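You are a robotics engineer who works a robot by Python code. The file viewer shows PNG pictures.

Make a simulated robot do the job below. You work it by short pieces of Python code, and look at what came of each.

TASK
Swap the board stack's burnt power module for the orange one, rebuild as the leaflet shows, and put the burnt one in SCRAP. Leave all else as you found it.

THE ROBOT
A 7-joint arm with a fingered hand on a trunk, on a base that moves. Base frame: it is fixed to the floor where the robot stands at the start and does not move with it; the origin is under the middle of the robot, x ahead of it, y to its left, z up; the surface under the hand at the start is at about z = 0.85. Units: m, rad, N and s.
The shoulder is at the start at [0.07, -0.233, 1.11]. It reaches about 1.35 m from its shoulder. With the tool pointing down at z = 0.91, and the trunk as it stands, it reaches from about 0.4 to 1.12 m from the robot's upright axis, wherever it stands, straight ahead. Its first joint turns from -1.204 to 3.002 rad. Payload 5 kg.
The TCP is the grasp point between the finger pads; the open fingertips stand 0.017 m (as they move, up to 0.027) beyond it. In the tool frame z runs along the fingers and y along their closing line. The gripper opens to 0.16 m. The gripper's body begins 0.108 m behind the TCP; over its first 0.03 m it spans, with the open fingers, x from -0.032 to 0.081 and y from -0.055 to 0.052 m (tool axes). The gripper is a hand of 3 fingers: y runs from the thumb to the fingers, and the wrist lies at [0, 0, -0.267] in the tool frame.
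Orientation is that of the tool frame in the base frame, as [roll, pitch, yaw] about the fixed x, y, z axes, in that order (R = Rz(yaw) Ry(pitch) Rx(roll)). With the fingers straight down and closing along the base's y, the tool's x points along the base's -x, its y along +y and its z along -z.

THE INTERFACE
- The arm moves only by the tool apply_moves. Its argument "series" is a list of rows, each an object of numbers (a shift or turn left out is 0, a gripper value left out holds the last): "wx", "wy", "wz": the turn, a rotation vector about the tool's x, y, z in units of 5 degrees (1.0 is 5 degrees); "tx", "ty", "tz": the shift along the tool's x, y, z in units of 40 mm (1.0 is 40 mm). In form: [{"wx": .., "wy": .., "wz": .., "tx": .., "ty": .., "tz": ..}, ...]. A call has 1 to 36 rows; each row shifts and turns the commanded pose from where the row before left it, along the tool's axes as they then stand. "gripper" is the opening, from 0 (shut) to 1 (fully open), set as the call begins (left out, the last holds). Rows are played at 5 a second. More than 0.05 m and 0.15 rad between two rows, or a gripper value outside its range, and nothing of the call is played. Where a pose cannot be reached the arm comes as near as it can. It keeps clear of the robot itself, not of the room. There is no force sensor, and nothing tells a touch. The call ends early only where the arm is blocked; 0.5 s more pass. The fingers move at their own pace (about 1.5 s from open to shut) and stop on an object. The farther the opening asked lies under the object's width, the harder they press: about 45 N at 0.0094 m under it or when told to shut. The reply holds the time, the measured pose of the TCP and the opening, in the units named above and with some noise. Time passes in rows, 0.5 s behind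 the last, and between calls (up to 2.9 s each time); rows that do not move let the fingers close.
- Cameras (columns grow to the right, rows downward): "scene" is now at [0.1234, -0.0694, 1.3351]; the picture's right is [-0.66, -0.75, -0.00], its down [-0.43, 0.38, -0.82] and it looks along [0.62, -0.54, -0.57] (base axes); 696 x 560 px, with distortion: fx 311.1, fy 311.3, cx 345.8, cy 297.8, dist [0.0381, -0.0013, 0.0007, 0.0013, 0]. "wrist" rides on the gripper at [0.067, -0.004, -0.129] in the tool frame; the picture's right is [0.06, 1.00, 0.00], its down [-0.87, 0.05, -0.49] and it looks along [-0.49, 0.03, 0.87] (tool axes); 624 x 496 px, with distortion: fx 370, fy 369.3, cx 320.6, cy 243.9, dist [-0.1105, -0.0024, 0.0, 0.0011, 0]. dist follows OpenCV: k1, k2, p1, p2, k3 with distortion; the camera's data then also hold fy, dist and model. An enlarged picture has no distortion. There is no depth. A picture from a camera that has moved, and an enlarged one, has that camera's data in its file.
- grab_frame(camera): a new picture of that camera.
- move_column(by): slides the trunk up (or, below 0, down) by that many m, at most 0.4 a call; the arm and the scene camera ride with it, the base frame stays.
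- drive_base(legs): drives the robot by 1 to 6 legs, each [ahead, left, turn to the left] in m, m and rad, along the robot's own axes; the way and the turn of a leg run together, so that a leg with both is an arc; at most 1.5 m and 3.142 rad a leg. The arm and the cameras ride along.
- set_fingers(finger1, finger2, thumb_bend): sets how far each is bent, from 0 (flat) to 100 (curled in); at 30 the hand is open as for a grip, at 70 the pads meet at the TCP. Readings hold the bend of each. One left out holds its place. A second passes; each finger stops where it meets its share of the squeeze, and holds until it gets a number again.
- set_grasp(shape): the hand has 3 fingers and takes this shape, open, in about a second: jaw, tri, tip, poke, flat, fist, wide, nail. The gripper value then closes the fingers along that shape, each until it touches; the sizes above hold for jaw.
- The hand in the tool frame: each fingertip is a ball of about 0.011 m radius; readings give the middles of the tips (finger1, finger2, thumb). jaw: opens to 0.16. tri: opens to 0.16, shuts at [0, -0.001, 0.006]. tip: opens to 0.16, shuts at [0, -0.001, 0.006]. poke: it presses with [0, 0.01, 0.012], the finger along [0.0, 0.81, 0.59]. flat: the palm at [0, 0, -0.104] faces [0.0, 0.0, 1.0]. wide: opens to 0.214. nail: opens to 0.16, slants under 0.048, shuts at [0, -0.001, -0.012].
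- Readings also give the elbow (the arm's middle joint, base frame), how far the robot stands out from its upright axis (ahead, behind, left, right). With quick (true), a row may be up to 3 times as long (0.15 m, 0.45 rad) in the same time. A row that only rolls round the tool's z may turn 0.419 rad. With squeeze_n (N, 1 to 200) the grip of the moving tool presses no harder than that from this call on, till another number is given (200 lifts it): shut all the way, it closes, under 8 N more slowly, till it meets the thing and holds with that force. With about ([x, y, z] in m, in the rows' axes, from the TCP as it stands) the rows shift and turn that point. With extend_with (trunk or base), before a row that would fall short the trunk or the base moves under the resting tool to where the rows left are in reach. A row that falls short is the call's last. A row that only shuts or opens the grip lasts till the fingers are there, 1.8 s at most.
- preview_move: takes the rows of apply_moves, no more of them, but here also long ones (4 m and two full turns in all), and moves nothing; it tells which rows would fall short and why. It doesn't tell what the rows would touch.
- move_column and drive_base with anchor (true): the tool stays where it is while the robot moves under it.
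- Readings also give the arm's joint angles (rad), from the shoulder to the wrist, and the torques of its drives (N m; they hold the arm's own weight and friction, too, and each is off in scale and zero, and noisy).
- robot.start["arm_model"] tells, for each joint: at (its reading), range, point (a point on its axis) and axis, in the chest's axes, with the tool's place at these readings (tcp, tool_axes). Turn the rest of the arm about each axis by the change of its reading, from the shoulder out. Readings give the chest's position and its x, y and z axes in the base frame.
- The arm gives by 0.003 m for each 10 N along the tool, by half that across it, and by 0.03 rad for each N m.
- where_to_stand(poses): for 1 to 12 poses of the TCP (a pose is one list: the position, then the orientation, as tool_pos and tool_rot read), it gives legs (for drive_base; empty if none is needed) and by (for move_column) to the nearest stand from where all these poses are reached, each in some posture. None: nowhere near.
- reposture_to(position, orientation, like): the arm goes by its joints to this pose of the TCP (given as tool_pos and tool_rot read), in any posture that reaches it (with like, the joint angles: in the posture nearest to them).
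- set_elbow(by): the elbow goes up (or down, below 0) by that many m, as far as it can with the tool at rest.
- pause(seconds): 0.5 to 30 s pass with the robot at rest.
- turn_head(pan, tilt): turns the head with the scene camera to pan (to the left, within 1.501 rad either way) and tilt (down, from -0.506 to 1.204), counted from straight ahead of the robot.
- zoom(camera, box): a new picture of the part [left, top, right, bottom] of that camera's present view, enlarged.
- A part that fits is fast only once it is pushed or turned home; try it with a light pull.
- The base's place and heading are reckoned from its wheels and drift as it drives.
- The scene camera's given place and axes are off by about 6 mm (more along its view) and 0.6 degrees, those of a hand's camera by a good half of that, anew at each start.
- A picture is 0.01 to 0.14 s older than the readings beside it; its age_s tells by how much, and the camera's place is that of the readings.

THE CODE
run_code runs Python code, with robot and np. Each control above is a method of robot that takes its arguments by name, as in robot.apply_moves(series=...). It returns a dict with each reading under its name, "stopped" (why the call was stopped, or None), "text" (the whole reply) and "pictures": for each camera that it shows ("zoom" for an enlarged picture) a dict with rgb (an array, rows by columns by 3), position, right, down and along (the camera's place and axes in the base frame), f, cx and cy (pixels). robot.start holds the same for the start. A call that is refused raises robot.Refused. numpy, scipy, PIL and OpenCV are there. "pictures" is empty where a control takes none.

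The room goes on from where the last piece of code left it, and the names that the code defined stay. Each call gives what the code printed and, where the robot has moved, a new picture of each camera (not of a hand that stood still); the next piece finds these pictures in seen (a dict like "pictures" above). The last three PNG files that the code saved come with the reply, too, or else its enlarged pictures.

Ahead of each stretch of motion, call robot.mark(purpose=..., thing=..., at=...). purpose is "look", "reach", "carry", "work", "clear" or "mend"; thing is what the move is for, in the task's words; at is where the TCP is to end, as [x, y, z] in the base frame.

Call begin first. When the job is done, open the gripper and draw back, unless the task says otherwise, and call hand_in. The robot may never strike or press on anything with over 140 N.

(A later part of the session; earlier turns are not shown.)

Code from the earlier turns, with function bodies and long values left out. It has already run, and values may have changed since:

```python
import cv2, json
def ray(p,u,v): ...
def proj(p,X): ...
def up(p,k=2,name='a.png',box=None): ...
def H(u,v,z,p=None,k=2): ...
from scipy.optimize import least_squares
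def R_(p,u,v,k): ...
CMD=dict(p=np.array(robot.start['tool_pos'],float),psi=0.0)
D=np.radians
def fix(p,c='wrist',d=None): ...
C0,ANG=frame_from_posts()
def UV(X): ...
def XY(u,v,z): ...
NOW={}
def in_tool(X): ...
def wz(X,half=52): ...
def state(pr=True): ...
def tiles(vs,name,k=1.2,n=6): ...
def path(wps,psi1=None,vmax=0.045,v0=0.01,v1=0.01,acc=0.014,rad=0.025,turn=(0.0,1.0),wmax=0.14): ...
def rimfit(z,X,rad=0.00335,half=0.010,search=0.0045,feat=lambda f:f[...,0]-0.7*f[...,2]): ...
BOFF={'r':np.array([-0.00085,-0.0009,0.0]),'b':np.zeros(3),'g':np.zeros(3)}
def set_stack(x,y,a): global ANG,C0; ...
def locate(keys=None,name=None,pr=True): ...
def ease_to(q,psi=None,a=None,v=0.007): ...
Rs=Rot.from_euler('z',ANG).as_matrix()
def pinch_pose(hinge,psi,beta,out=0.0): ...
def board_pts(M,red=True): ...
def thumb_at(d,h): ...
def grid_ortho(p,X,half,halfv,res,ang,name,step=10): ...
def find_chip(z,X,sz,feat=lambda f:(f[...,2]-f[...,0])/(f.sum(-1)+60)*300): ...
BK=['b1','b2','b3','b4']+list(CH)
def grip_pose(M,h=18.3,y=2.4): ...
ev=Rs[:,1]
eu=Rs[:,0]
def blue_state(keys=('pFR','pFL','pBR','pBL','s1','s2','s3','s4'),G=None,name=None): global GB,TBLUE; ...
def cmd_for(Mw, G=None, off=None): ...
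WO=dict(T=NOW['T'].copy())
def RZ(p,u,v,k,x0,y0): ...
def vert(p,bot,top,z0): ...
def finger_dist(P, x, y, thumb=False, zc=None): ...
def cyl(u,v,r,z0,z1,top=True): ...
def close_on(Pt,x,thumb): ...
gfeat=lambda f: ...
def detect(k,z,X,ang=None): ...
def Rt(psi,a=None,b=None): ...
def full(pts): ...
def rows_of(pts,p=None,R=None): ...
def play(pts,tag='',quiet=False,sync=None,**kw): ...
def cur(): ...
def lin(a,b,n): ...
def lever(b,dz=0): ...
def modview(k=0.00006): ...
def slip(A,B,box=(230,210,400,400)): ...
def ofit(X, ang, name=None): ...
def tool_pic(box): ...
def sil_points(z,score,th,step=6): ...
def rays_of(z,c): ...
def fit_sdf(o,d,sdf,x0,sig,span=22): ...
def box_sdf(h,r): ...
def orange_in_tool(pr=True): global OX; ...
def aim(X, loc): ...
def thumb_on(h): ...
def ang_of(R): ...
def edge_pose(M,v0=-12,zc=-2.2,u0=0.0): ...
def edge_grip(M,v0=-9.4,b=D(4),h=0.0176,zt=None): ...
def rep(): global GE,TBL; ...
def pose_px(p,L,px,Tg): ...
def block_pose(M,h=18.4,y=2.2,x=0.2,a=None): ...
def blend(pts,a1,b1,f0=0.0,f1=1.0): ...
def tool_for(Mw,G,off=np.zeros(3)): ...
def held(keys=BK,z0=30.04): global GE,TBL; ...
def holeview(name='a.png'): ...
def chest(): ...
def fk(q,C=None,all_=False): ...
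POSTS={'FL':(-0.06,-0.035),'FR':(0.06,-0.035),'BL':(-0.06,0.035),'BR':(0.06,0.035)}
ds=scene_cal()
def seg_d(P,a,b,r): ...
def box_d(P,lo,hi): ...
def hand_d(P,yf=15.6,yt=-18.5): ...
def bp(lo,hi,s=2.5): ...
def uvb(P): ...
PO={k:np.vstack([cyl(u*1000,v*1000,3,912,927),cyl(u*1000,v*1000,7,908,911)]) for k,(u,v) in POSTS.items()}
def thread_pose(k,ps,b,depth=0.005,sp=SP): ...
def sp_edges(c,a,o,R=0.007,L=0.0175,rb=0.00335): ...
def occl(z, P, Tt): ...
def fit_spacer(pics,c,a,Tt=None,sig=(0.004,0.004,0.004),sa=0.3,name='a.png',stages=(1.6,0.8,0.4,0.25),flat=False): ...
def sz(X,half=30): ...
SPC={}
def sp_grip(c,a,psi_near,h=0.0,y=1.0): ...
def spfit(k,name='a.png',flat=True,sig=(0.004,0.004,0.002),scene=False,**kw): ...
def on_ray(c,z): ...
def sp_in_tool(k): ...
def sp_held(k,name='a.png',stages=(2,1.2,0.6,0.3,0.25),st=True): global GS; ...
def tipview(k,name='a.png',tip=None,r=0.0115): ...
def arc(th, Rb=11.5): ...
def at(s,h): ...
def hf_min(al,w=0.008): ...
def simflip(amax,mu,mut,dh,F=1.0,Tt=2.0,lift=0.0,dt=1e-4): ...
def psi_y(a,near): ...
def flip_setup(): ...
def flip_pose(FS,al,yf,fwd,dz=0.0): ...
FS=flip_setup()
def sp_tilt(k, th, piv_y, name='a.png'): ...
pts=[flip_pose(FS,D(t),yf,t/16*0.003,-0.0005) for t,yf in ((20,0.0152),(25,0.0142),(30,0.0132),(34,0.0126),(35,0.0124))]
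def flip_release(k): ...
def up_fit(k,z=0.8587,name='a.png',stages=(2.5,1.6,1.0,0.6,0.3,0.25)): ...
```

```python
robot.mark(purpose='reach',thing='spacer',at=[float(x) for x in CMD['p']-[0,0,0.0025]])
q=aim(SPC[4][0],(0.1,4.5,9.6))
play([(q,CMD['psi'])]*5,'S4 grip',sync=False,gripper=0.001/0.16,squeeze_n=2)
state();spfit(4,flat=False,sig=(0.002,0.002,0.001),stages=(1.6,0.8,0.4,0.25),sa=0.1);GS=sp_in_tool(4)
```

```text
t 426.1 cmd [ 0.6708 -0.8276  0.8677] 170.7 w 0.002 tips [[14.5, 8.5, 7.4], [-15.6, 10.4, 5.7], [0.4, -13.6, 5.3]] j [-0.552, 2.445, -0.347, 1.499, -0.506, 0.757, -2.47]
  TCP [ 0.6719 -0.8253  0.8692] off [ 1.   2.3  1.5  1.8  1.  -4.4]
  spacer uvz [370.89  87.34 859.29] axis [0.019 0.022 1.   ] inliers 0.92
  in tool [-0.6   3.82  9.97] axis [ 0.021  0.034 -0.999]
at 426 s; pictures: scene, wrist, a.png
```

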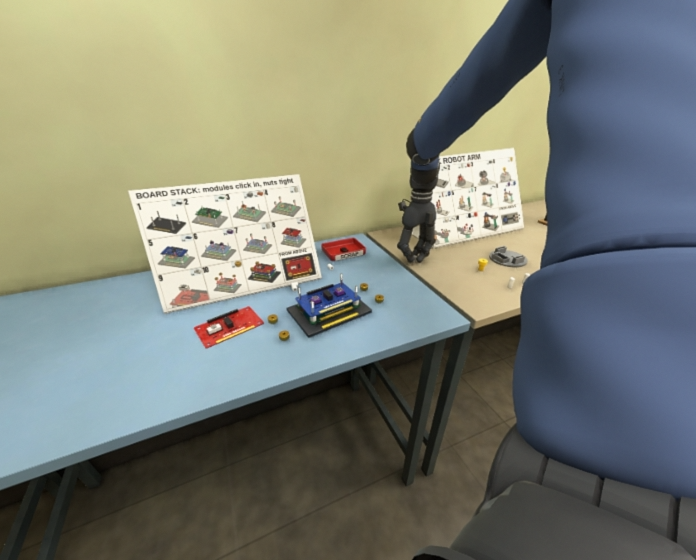

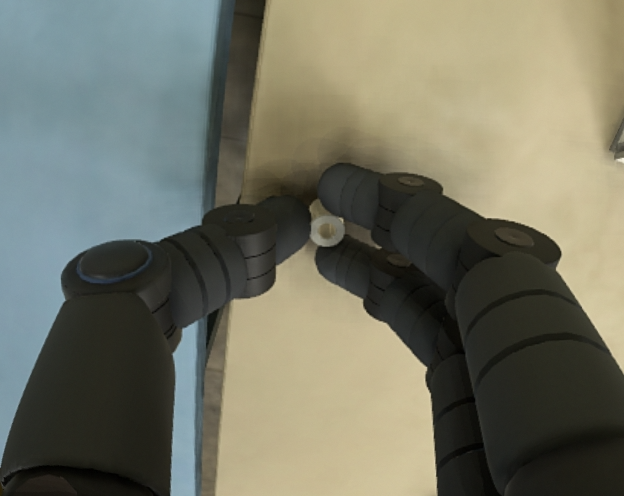

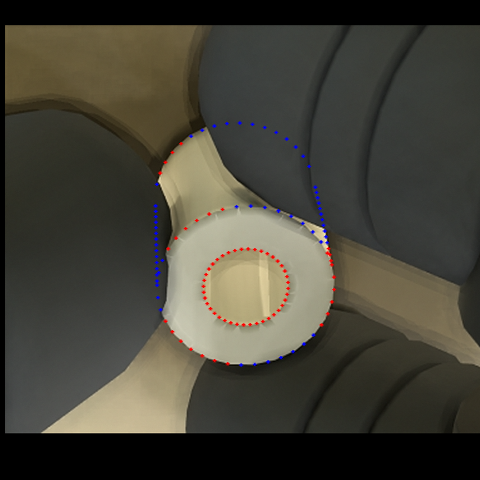

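```python
robot.mark(purpose='carry',thing='spacer',at=[float(x) for x in XY(0.056,0.035,0.922)])
p0=CMD['p'].copy()
play([(p0+[0,0,d],CMD['psi']) for d in (0.004,0.011,0.018)],'S4 lift',sync=False)
sp_held(4,stages=(1.6,0.8,0.4,0.25))
```

```text
t 427.3 cmd [ 0.6708 -0.8276  0.8857] 170.7 w 0.002 tips [[15.4, 10.6, 6.5], [-14.5, 11.3, 6.1], [0.5, -13.2, 4.3]] j [-0.534, 2.461, -0.358, 1.494, -0.511, 0.78, -2.475]
  TCP [ 0.6722 -0.8273  0.887 ] off [ 1.3  0.3  1.3  0.5  1.3 -4.3]
  spacer uvz [373.57  88.06 877.46] axis [0.045 0.021 0.999] inliers 0.81
  in tool [-0.47  4.58  9.64] axis [ 0.02   0.062 -0.998]
at 427 s; pictures: scene, wrist, a.png
```

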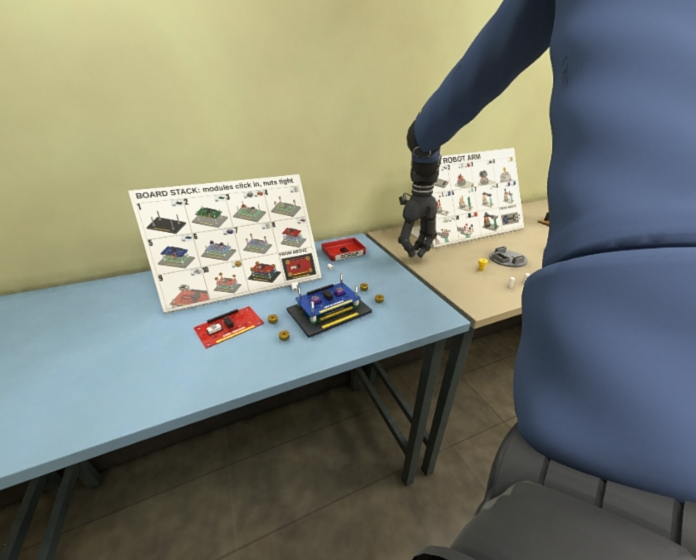

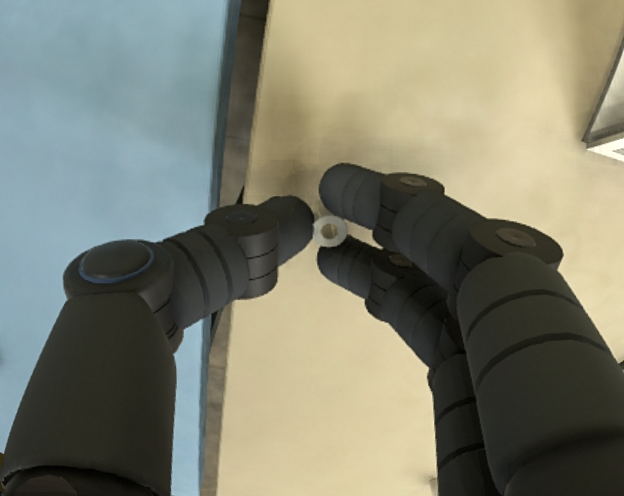

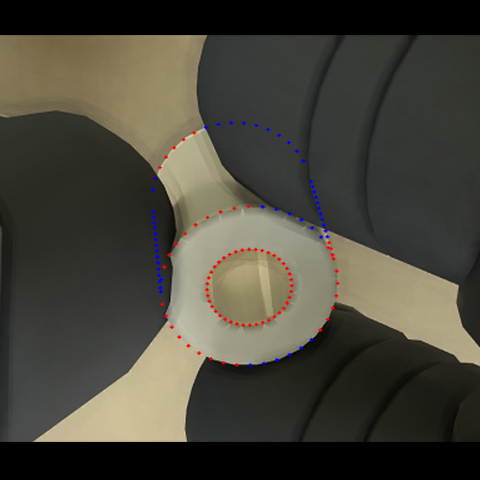

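```python
def sp_low():
    c,a=GS;a=a*np.sign(a[2]);return (c+a*8.75)/1000,a
def sp_cmd(X,psi,off=np.zeros(3)):
    low,a=sp_low();f=least_squares(lambda x:(Rt(psi,x[0],x[1])@a)[:2],[0,0]);al,b=np.clip(f.x,-D(8),D(8))
    return (X-Rt(psi,al,b)@low-off,psi,al,b)
def carry_sp(k,post,psi,via=None,vmax=0.035):
    h=sp_cmd(XY(*POSTS[post],0.927+0.004),psi);p0=CMD['p'].copy();zt=h[0][2]+0.012;d=h[0]-p0;d[2]=0;L=np.linalg.norm(d)
    w=[np.append((p0+d/L*max(0,min(L-0.13,0.12)))[:2],zt)] if via is None else [np.append(v[:2],zt) for v in via]
    pts=blend(path(w+[np.append(h[0][:2],zt),h[0]],psi,vmax=vmax,v0=0.008,v1=0.003,acc=0.01,rad=[0.03]*len(w)+[0.01],turn=(0.1,0.8)),h[2],h[3],0,0.7)
    play(pts,'spacer to '+post)
def sp_over(k,post,name='a.png'):
    state();n=locate(['pFR','pFL','pBR','pBL','s1','s2','s3','s4']);sp_held(k,name,stages=(1.6,0.8,0.4,0.25),st=False)
    low=NOW['p']+NOW['R']@sp_low()[0];e=UV(low)-np.array([*POSTS[post],0.927])*1000;print('  lower end from post tip',e.round(2));return e
carry_sp(4,'BR',CMD['psi']);e=sp_over(4,'BR')
def over_view(post,name='b.png'):
    X=XY(*POSTS[post],0.929);vs=[]
    for z in (wz(X,52),sz(X)):
        m=proj(z,X)[0];k_=300/(0.022*z['f']/np.linalg.norm(X-z['position']))
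        im=cv2.warpAffine(z['rgb'],np.array([[k_,0,300-k_*m[0]],[0,k_,300-k_*m[1]]]),(600,600),flags=cv2.INTER_CUBIC)
        P=uvb(np.vstack([cyl(POSTS[post][0]*1000,POSTS[post][1]*1000,2,927,927),cyl(POSTS[post][0]*1000,POSTS[post][1]*1000,3,915,915)]))
        for q in (proj(z,P)-m)*k_+300: cv2.circle(im,(int(q[0]*16),int(q[1]*16)),14,(255,0,0),-1,cv2.LINE_AA,4)
        vs.append(im)
    tiles(vs,name,1.0,2)
over_view('BR')
```

```text
t 430.8 cmd [ 0.6671 -0.5089  0.9491] 170.7 w 0.0019 tips [[15.4, 10.6, 6.5], [-14.5, 11.3, 6.1], [0.5, -13.2, 4.3]] j [-0.443, 2.347, 0.33, 1.941, -1.117, 0.49, -2.185]
  TCP [ 0.668  -0.5076  0.9499] off [ 0.9  1.3  0.8 -1.4  4.9  2.2]
  feats pFR (0 dropped) max 0.00 shift [-0.0683  0.0835  0.0314  0.0037  0.0104 -0.0508] {'r': [-0.6, -0.8, 0.2], 'b': [-0.3, -0.3, 1.7], 'g': [0.1, -0.2, 2.7]}
  TCP [ 0.6679 -0.5075  0.9499] off [ 0.8  1.4  0.8 -1.4  4.9  2.2]
  spacer uvz [ 58.57  35.63 940.48] axis [0.004 0.002 1.   ] inliers 0.90
  in tool [-0.43  4.59  9.73] axis [ 0.018  0.068 -0.998]
  lower end from post tip [-1.46  0.61  4.73]
at 431 s; pictures: scene, wrist, a.png, b.png
```

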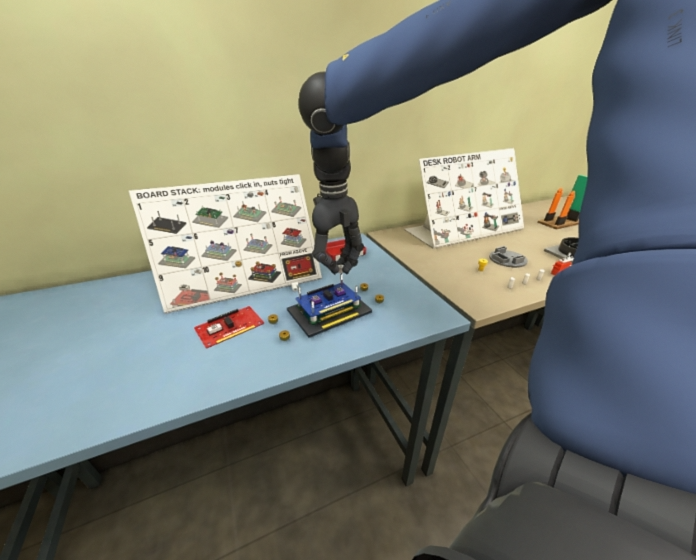

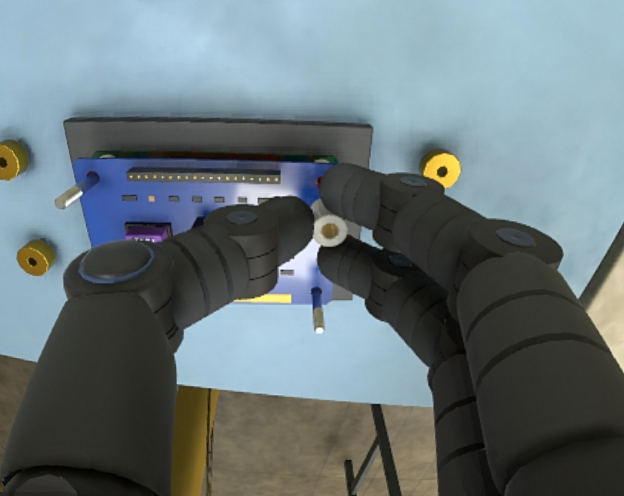

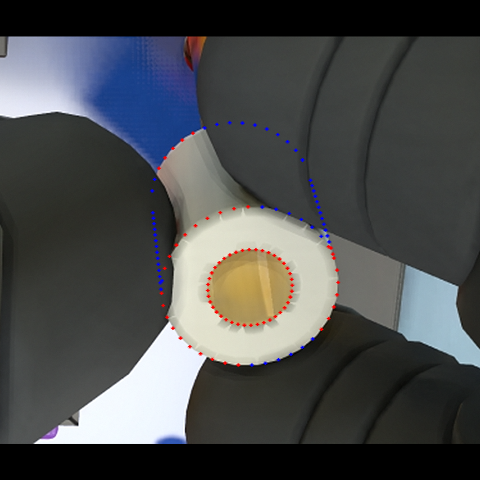

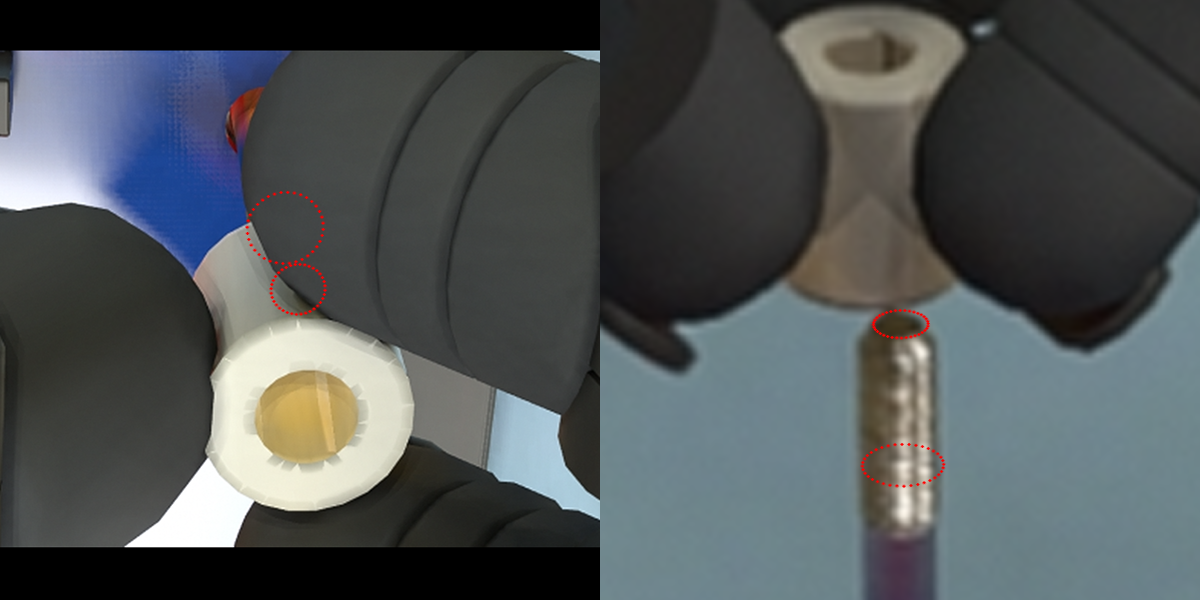

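```python
BOFF['b']=np.array([-0.00009,0.00079,-0.0003]);set_stack(C0[0],C0[1],ANG);BOXES=[(-70,70,-45,45,27.5,30)]
KB=['pFR','pFL','pBR','pBL','s1','s2','s3','s4']+list(BK)
def sp_over(k,post,name='a.png'):
    state(False);n=locate(KB,'c.png');sp_held(k,name,stages=(1.6,0.8,0.4,0.25),st=False)
    low=NOW['p']+NOW['R']@sp_low()[0];e=UV(low)-np.array([*POSTS[post],0.927])*1000;print('  lower end from post tip',e.round(2));return e
e=sp_over(4,'BR')
z=sz(XY(0.06,0.035,0.93));print('scene right in uv',(Rs.T@z['right']).round(2))
```

```text
feats pFR b1 b4 c5 c6 c7 c8 c9 c10 c21 (0 dropped) max 0.15 shift [-0.6541  0.2449 -0.3932  1.5376 -0.2183  1.7971] {'r': [-0.6, -0.8, 0.2], 'b': [0.0, 0.3, -1.4], 'g': [0.1, -0.2, 2.7]}
  TCP [ 0.6673 -0.5073  0.9495] off [0.3 1.5 0.4 0.1 4.7 4. ]
  spacer uvz [ 58.48  35.05 940.08] axis [0.006 0.004 1.   ] inliers 0.93
  in tool [-0.42  4.59  9.7 ] axis [ 0.019  0.069 -0.997]
  lower end from post tip [-1.58  0.01  4.33]
scene right in uv [ 0.85 -0.53 -0.01]
at 431 s; pictures: c.png, a.png
```

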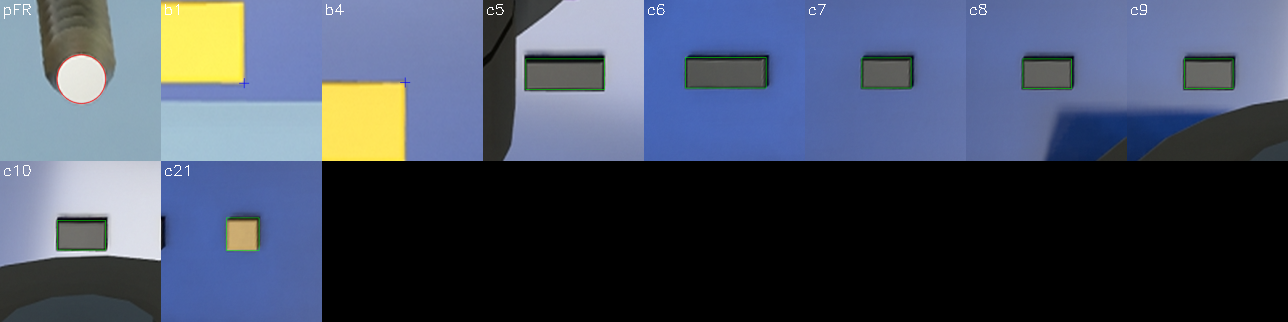

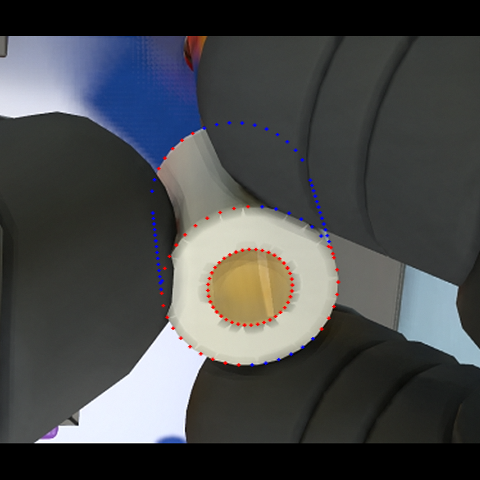

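```python
q=CMD['p']+eu*0.0017-ev*0.0007
play([(q-[0,0,0.001],CMD['psi']),(q-[0,0,0.003],CMD['psi'])],'S4 align',sync=False)
e=sp_over(4,'BR');over_view('BR')
```

```text
t 431.5 cmd [ 0.6661 -0.5104  0.9461] 170.7 w 0.0019 tips [[15.4, 10.6, 6.5], [-14.5, 11.3, 6.1], [0.5, -13.2, 4.3]] j [-0.443, 2.344, 0.326, 1.944, -1.115, 0.487, -2.185]
  feats pFR b1 b4 c6 c7 c8 c9 c21 (0 dropped) max 0.09 shift [-0.7429 -0.233  -0.4132  0.8714 -0.2771  1.9972] {'r': [-0.6, -0.8, 0.2], 'b': [0.0, 0.4, -0.8], 'g': [0.1, -0.2, 2.7]}
  TCP [ 0.666  -0.509   0.9466] off [-0.2  1.5  0.5  1.1  3.6  4.3]
  spacer uvz [ 60.26  33.96 937.25] axis [0.008 0.004 1.   ] inliers 0.92
  in tool [-0.42  4.58  9.68] axis [ 0.02   0.069 -0.997]
  lower end from post tip [ 0.19 -1.07  1.5 ]
at 432 s; pictures: scene, wrist, c.png, a.png, b.png
```

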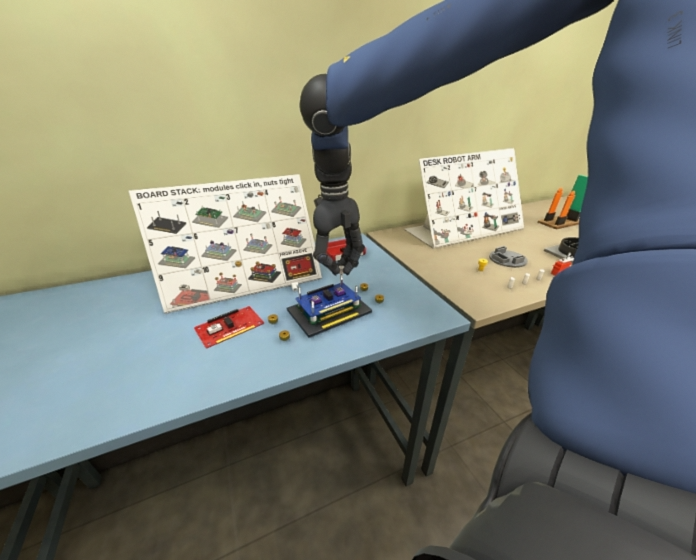

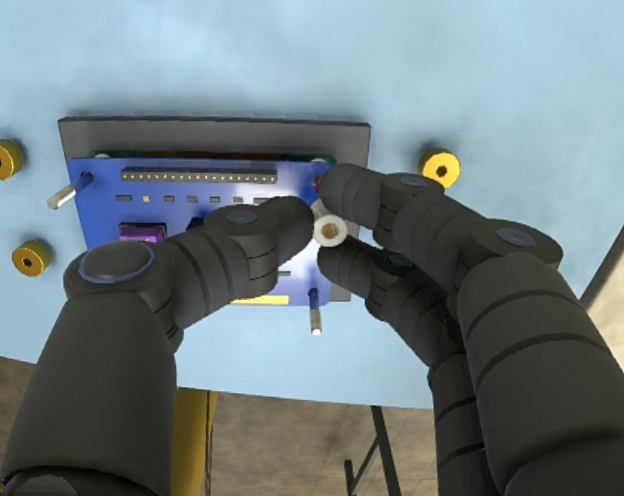

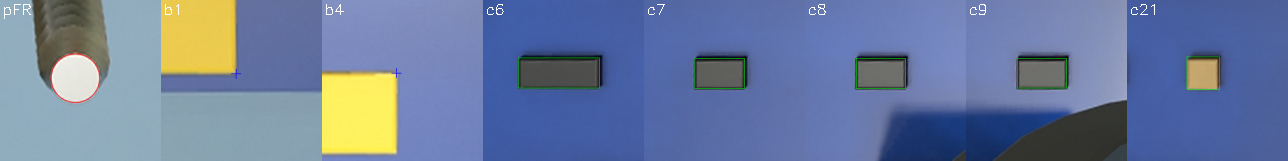

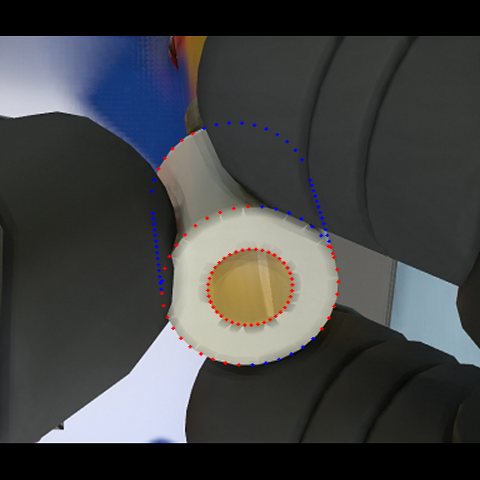

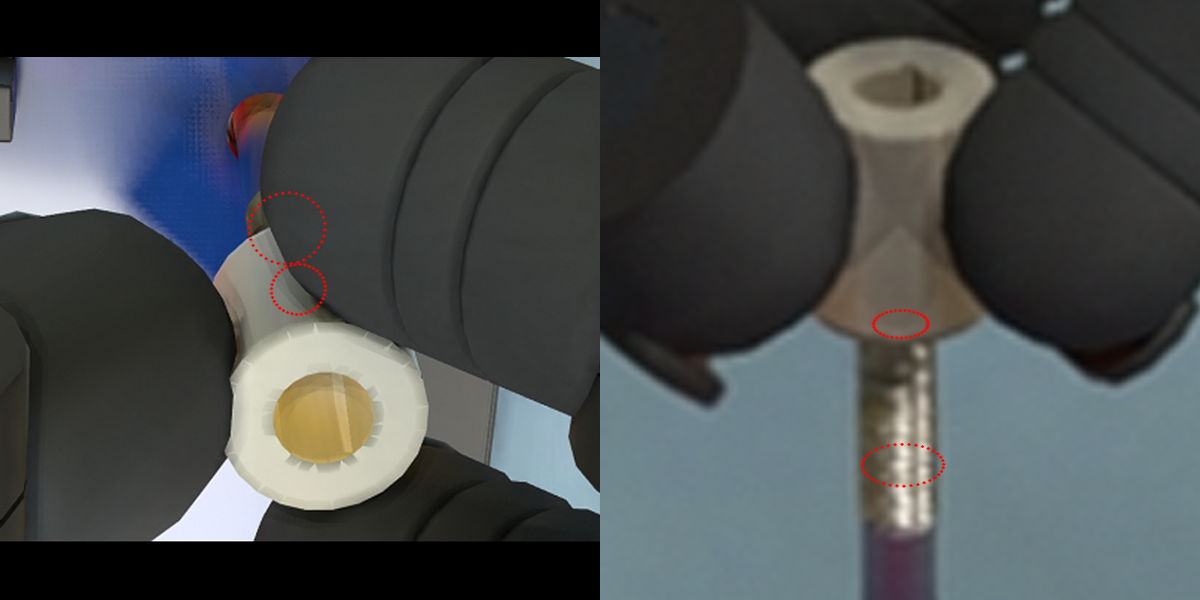

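```python
q=CMD['p']+ev*0.0003
play([(q-[0,0,d],CMD['psi']) for d in (0.002,0.0045,0.007)],'S4 enter',sync=False)
e=sp_over(4,'BR');over_view('BR')
```

```text
t 432.6 cmd [ 0.6664 -0.5105  0.9391] 170.7 w 0.0019 tips [[15.4, 10.6, 6.5], [-14.5, 11.3, 6.1], [0.5, -13.2, 4.3]] j [-0.454, 2.342, 0.325, 1.944, -1.107, 0.476, -2.182]
  feats pFR b1 b4 c6 c7 c8 c21 (0 dropped) max 0.06 shift [-0.517   0.6352 -0.8077  0.4606 -0.2578  1.6725] {'r': [-0.6, -0.8, 0.2], 'b': [0.0, 0.4, -0.7], 'g': [0.1, -0.2, 2.7]}
  TCP [ 0.6669 -0.5096  0.9391] off [ 0.5  0.9  0.  -0.3  3.4  4.6]
  spacer uvz [ 60.65  34.75 929.82] axis [0.036 0.041 0.999] inliers 0.97
  in tool [-0.68  4.47  9.59] axis [ 0.058  0.098 -0.993]
  lower end from post tip [ 0.34 -0.61 -5.91]
at 433 s; pictures: scene, wrist, c.png, a.png, b.png
```

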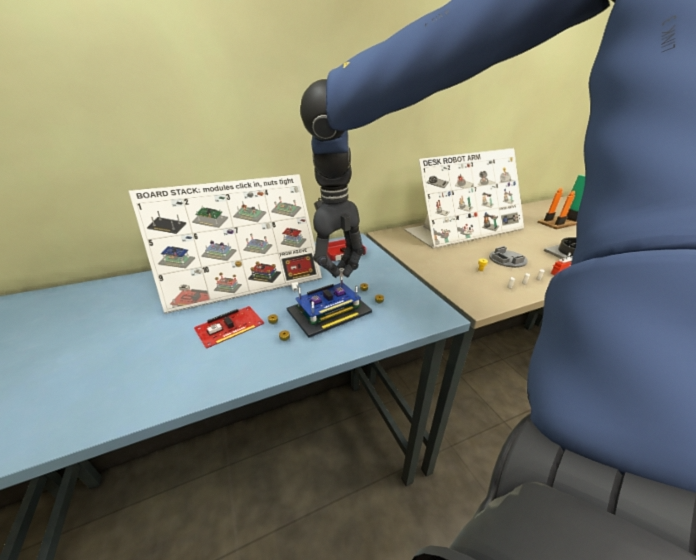

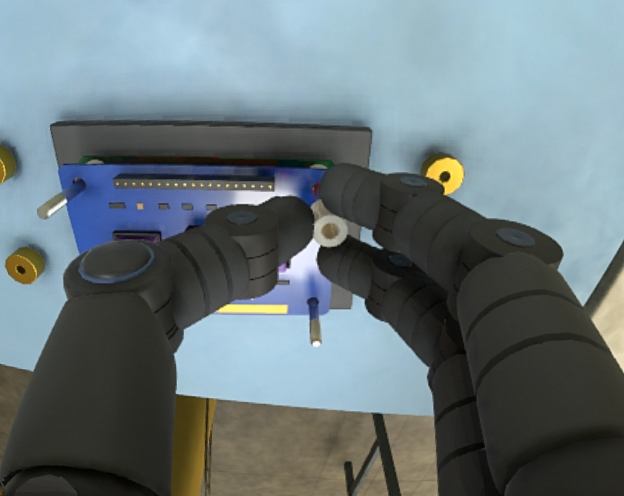

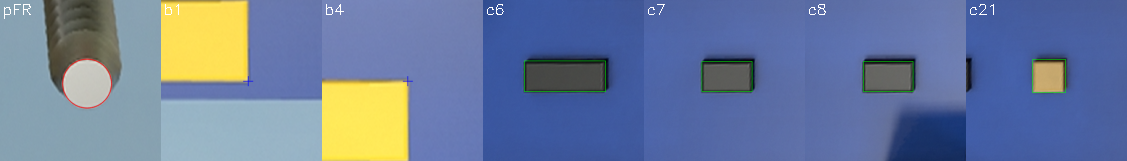

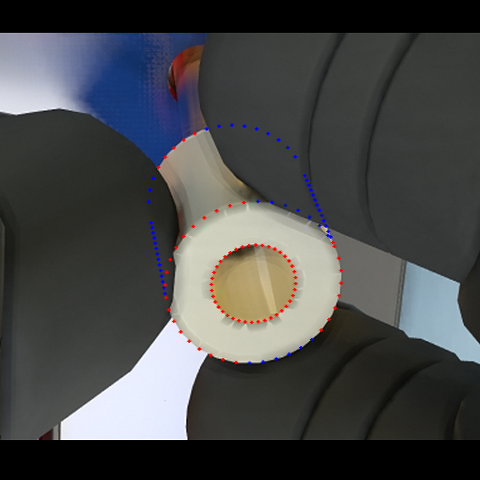

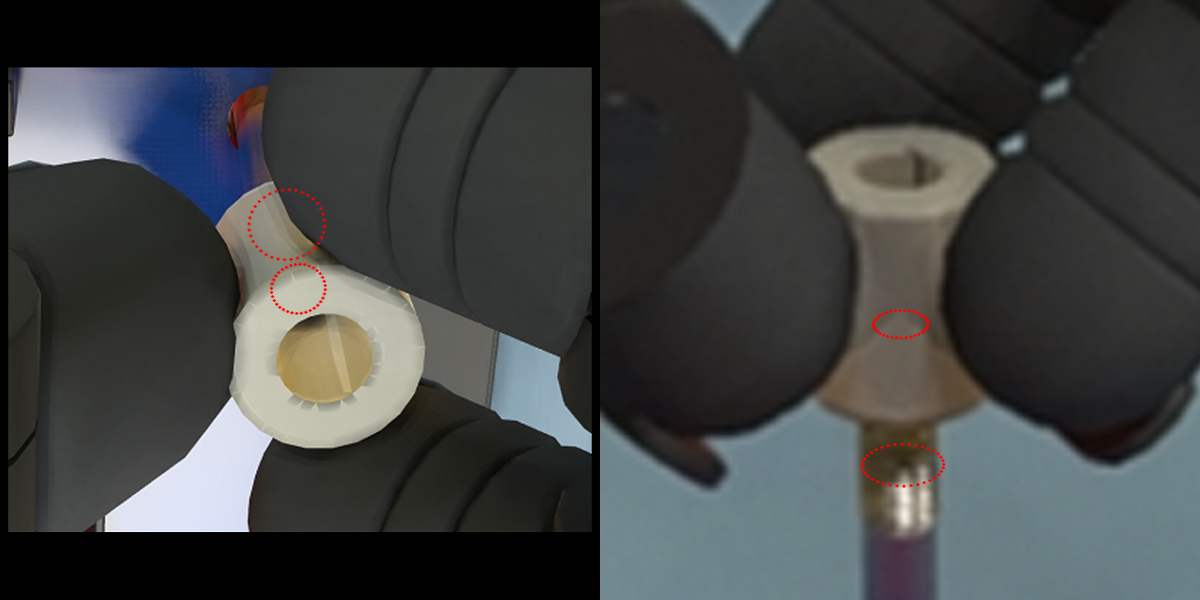

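```python
q=CMD['p']-eu*0.0005-ev*0.0006
play([(q-[0,0,d],CMD['psi']) for d in (0.003,0.009,0.014,0.017)],'S4 down post',sync=False,quiet=True)
robot.mark(purpose='clear',thing='spacer',at=[float(x) for x in q+[0,0,0.018]])
q=CMD['p'].copy()
play([(q,CMD['psi']),(q+[0,0,0.002],CMD['psi']),(q+[0,0,0.012],CMD['psi']),(q+[0,0,0.028],CMD['psi']),(q+[0,0,0.036],CMD['psi'])],'S4 let go',sync=False,gripper=0.025/0.16,squeeze_n=30)
state();locate(KB)
up(sz(XY(0.03,0.06,0.89)),1.5,'a.png')
WO['leafw']=wz(XY(0.04,0.17,0.88),150);up(WO['leafw'],1.6,'b.png')
```

```text
t 435.7 cmd [ 0.6659 -0.5099  0.9581] 170.7 w 0.0263 tips [[15.4, 23.9, 6.0], [-14.8, 22.5, 5.2], [0.0, -24.8, 4.0]] j [-0.429, 2.356, 0.321, 1.937, -1.115, 0.506, -2.19]
  TCP [ 0.6687 -0.5097  0.9581] off [2.8 0.2 0.  1.7 3.2 3.4]
  feats pFR b1 b4 c5 c6 c7 c8 c9 c21 c22 (1 dropped) max 0.18 shift [-1.6721  0.6878 -0.3647  0.3798  0.2132 -0.1444] {'r': [-0.6, -0.8, 0.2], 'b': [0.0, 0.2, -1.1], 'g': [0.1, -0.2, 2.7]}
  TCP [ 0.667  -0.509   0.9578] off [ 1.1  0.9 -0.3  2.1  3.4  3.3]
at 436 s; pictures: scene, wrist, a.png, b.png
```

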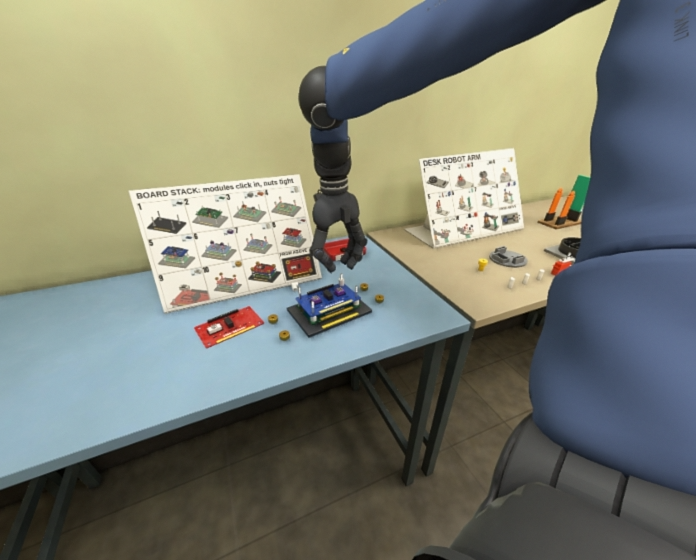

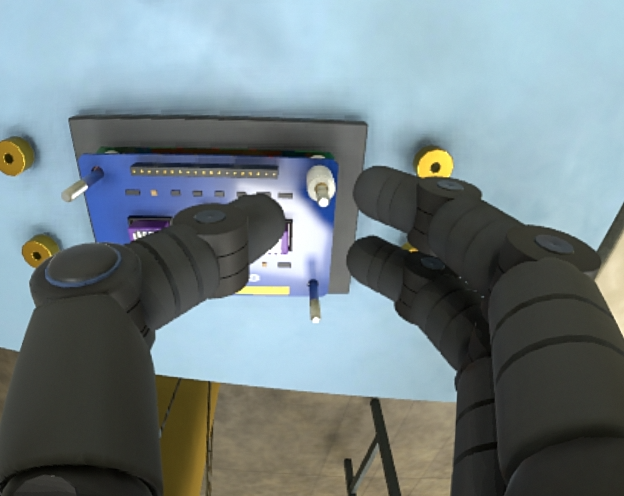

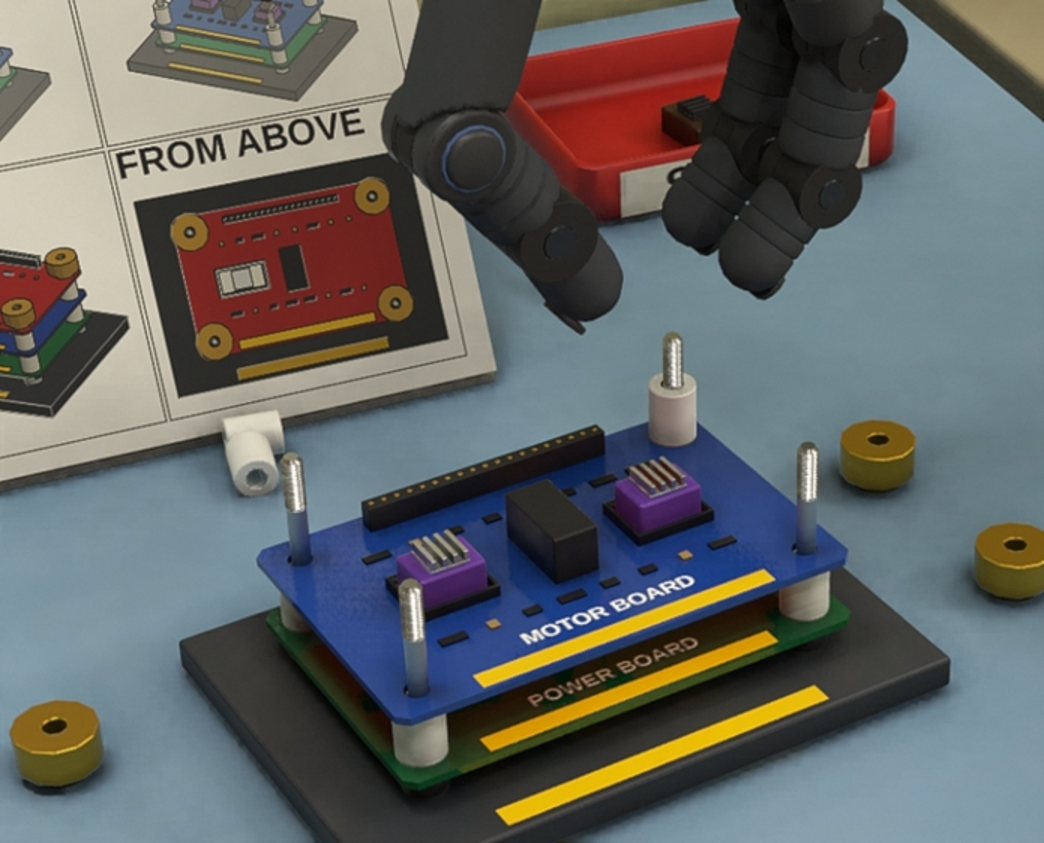

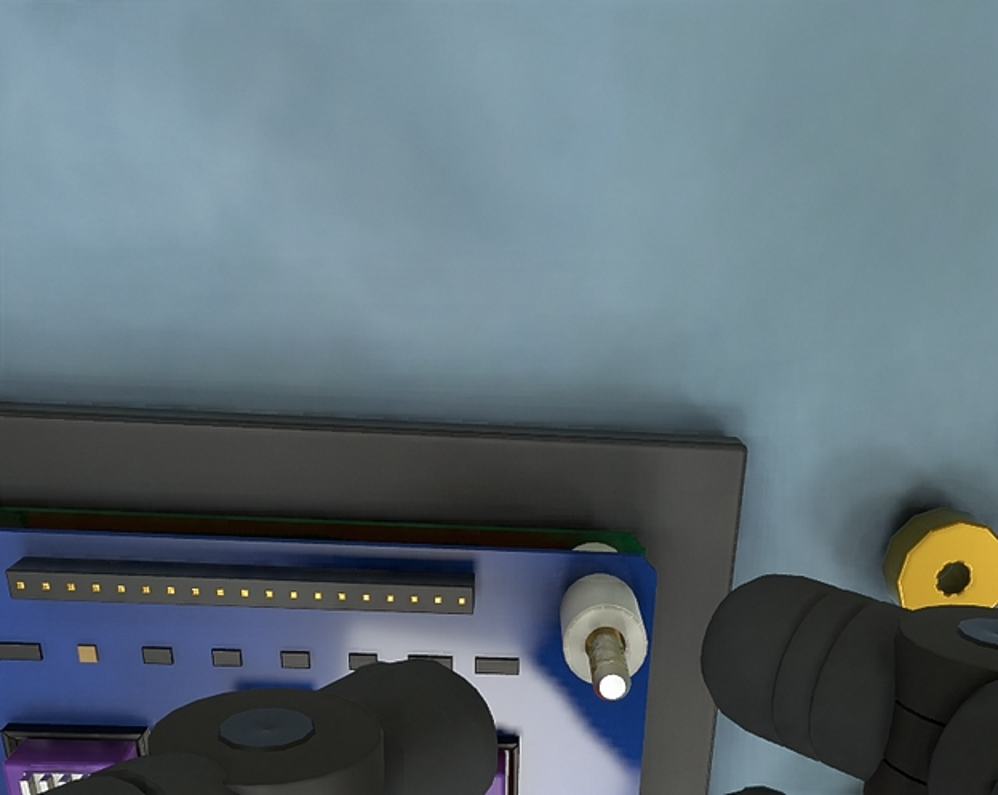

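```python
z=sz(XY(0.03,0.06,0.89))
A=H(496,371,0.8525,z,1.5);B=H(5,480,0.8525,z,1.5);print(UV(A).round(1),UV(B).round(1))
lb=(A-B)/np.linalg.norm(A-B);nb=np.cross([0,0,1.],lb)
o,d=R_(z,418,50,1.5);t=((A-o)@lb)/(d@lb);P=o+d*t;print(UV(P).round(1),'lean',np.degrees(np.arctan2((P-A)@nb,P[2]-A[2])))
s=fix(robot.grab_frame(camera='scene')['pictures']['scene'],d=ds)
o,d=ray(s,299.5,175.5);t=((A-o)@lb)/(d@lb);P=o+d*t;print(UV(P).round(1),'lean',np.degrees(np.arctan2((P-A)@nb,P[2]-A[2])))
LEAF=dict(A=A,lb=lb,nb=nb,up=(P-A)/np.linalg.norm(P-A),L=np.linalg.norm(P-A))
for k in (1,2,3): print(k,'in front of foot',-(SPC[k][0]-A)@nb*1000,'along',(SPC[k][0]-A)@lb*1000)
LP=np.array([A-lb*a_+LEAF['up']*b_ for a_ in np.arange(0,0.3,0.004) for b_ in np.arange(0,LEAF['L'],0.004)])
def clear_of(e,W,yf=23.5,yt=-24.5):
    P=(W-e[0])@Rt(*e[1:])*1000;d=hand_d(P,yf,yt);i=d.argmin();return round(d[i],1),P[i].round(0)
c,a=SPC[3];ps=psi_y(-a*np.sign(a@ev),D(81));print(np.degrees(ps))
for al in (0,20,39):
    B=np.append((c+Rt(ps,0,0)[:,1]*0.014)[:2],0.8637);e=(B-Rt(ps,D(al),0)@np.array([0,0.0165,0.006]),ps,D(al),0)
    print(al,clear_of(e,LP),clear_of(e,uvb(np.vstack(list(PO.values())))))
```

```text
[ 63.7 156.2 852.5] [-97.9 180.6 852.5]
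[ 73.1 218.7 941.7] lean 35.31767178035257
[  86.   304.6 1111.3] lean 30.10761548643551
1 in front of foot 13.918099420674897 along -86.31550637794267
2 in front of foot 29.33700004776978 along -91.00448391800292
3 in front of foot -42.49376613202487 along 44.98060976671547
80.906961117349
0 (np.float64(1.9), array([ -37.,  -57., -149.])) (np.float64(90.7), array([-51., 153., -41.]))
20 (np.float64(21.1), array([-40., -69., -83.])) (np.float64(73.6), array([ -52.,  126., -101.]))
39 (np.float64(23.8), array([-50.,  33.,  -2.])) (np.float64(35.1), array([ -52.,   86., -132.]))
at 436 s; pictures: 4980_zoom.png
```

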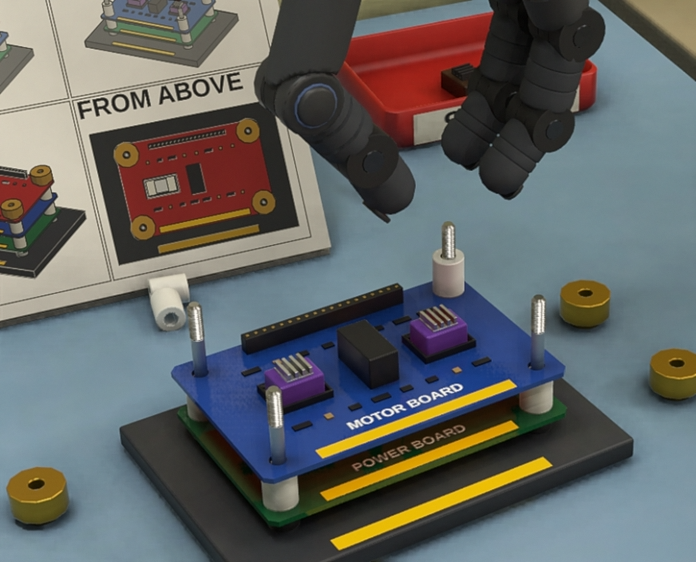

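```python
c,a=SPC[3];fw=-a*np.sign(a@ev);ps=psi_y(fw,D(81))
top=np.append((c-fw*0.0027)[:2],0.8915);p0=CMD['p'].copy()
robot.mark(purpose='reach',thing='spacer',at=[float(x) for x in top-[0,0,0.023]])
pts=blend(path([np.append((top+fw*0.03+eu*0.004)[:2],0.95),top],ps,vmax=0.03,v0=0.008,v1=0.004,rad=0.04,turn=(0,0.72),wmax=0.135),D(-1),0.0,0,0.7)
print(min(clear_of(e,LP)[0] for e in full(pts)),min(clear_of(e,uvb(np.vstack(list(PO.values()))))[0] for e in full(pts)))
play(pts,'to S3')
state();spfit(3,stages=(3,2,1.2,0.6,0.3,0.25))
up(sz(XY(0.1,0.2,0.94)),1.3,'b.png')
```

```text
1.6 22.3
t 439.2 cmd [ 0.8151 -0.5919  0.8915] 80.9 w 0.0263 tips [[15.4, 23.9, 6.0], [-14.8, 22.5, 5.2], [0.0, -24.8, 4.0]] j [-0.817, 2.365, 0.499, 1.428, -1.176, 0.581, -0.934]
  TCP [ 0.8174 -0.5916  0.8933] off [ 2.3  0.3  1.8  3.1  4.3 -0.1]
  spacer uvz [114.92 191.34 857.43] axis [ 0.006  1.    -0.   ] inliers 1.00
  in tool [ 1.16  4.36 35.97] axis [0.    1.    0.022]
at 439 s; pictures: scene, wrist, a.png, b.png
```

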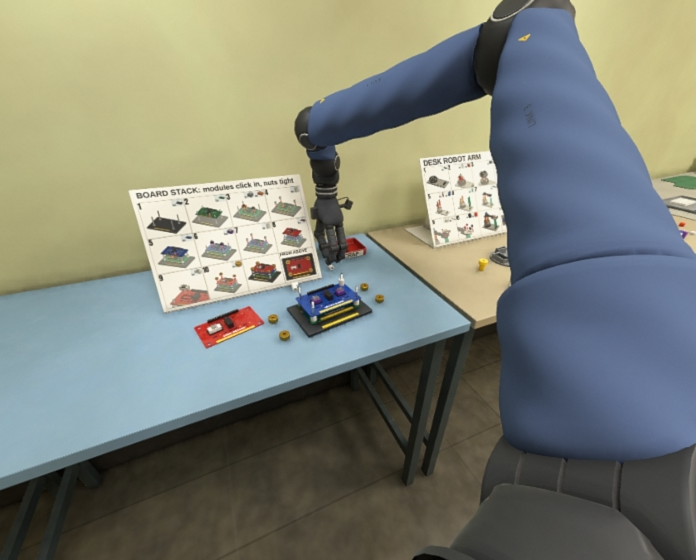

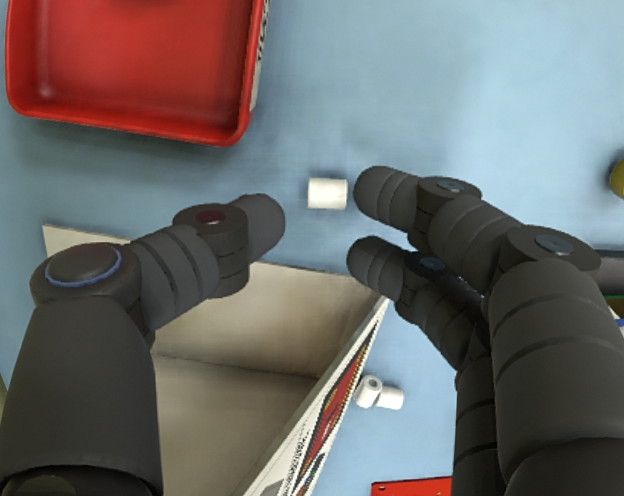

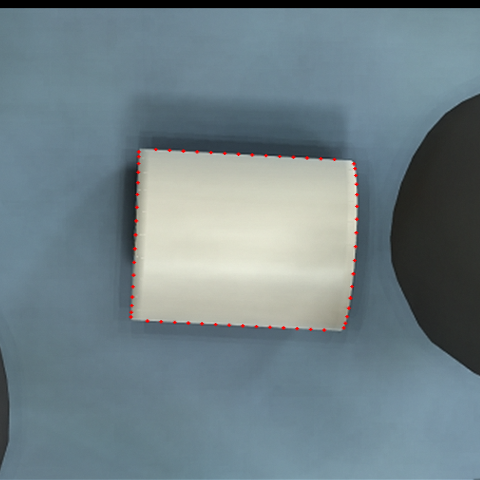

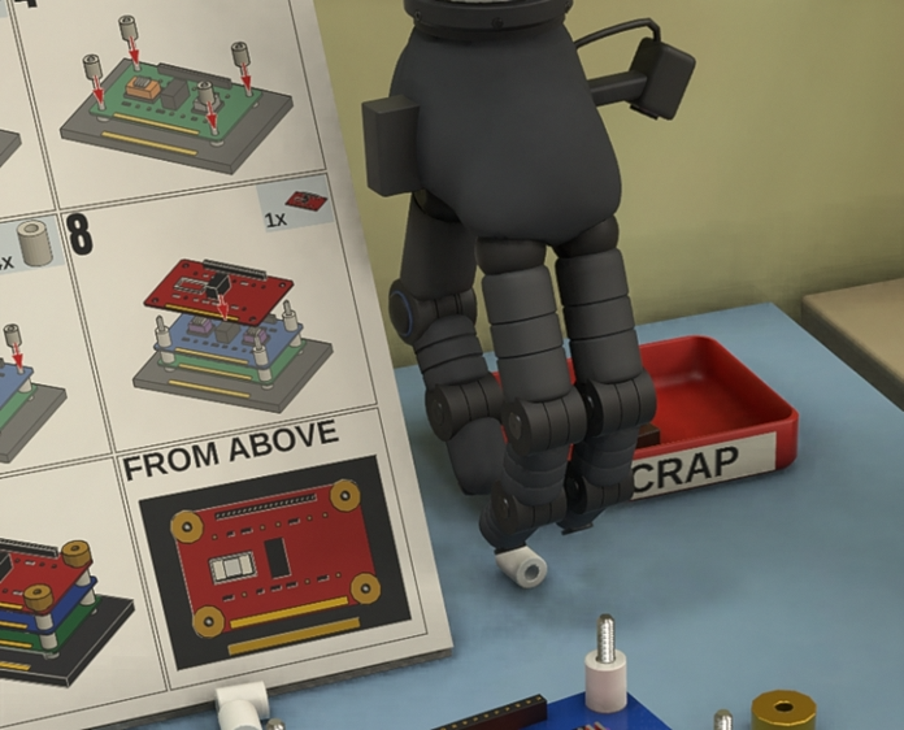

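```python
q=aim(SPC[3][0],(0,2.7,13.2))
play(ease_to(q,None,D(-0.5),v=0.009),'S3 down')
state();spfit(3,stages=(3,2,1.2,0.6,0.3,0.25))
```

```text
t 440.4 cmd [ 0.8128 -0.5926  0.8688] 80.9 w 0.0263 tips [[15.4, 23.9, 6.0], [-14.8, 22.5, 5.2], [0.0, -24.8, 4.0]] j [-0.833, 2.347, 0.499, 1.456, -1.145, 0.545, -0.908]
  TCP [ 0.8135 -0.5914  0.8691] off [ 0.7  1.2  0.4 -0.2  5.2  0.1]
  spacer uvz [114.7  191.3  856.71] axis [ 0.006  1.    -0.   ] inliers 1.00
  in tool [ 0.45  1.06 12.45] axis [0.001 1.    0.014]
at 440 s; pictures: scene, wrist, a.png
```

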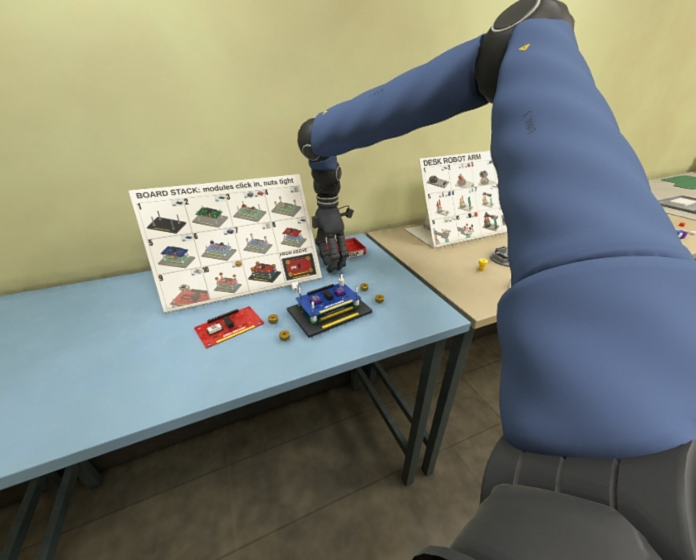

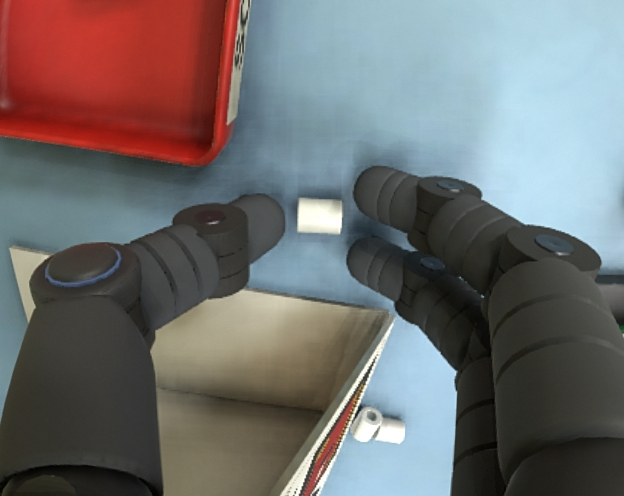

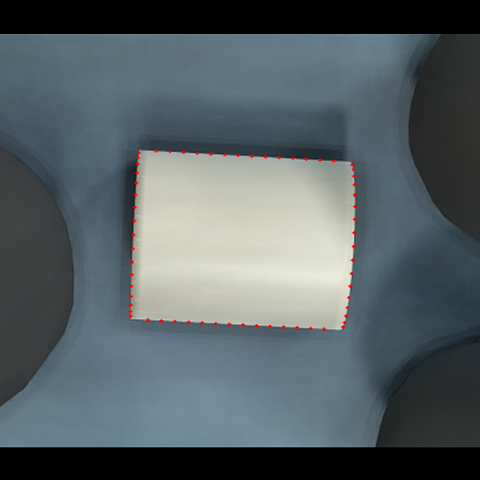

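```python
def ends(k,pre=0.0009):
    it=in_tool(SPC[k][0]);Rn=Rt(CMD['psi'])
    q=CMD['p']+Rn[:,0]*it[0]/1000*0.8+Rn[:,1]*np.clip(it[1]-2.7,-1.5,1.5)/1000*0.7-[0,0,(it[2]-10.9)/1000+pre]
    play([(q,CMD['psi'])]*4,'ends',sync=False,gripper=0.0112/0.16,squeeze_n=4)
    state();spfit(k,flat=False,stages=(3,2,1.2,0.6,0.3,0.25))
ends(3)
```

```text
t 441.5 cmd [ 0.8138 -0.5932  0.8663] 80.9 w 0.0163 tips [[15.6, 14.3, 4.9], [-15.0, 16.6, 5.0], [-0.1, -18.1, 2.2]] j [-0.838, 2.347, 0.499, 1.452, -1.141, 0.543, -0.908]
  TCP [ 0.8158 -0.5919  0.8681] off [ 2.   1.3  1.8 -0.8  2.9 -0.6]
  spacer uvz [113.81 191.41 857.54] axis [ 0.031  1.    -0.005] inliers 0.91
  in tool [-0.54  3.34 10.59] axis [ 0.023 -1.    -0.007]
at 442 s; pictures: scene, wrist, a.png
```

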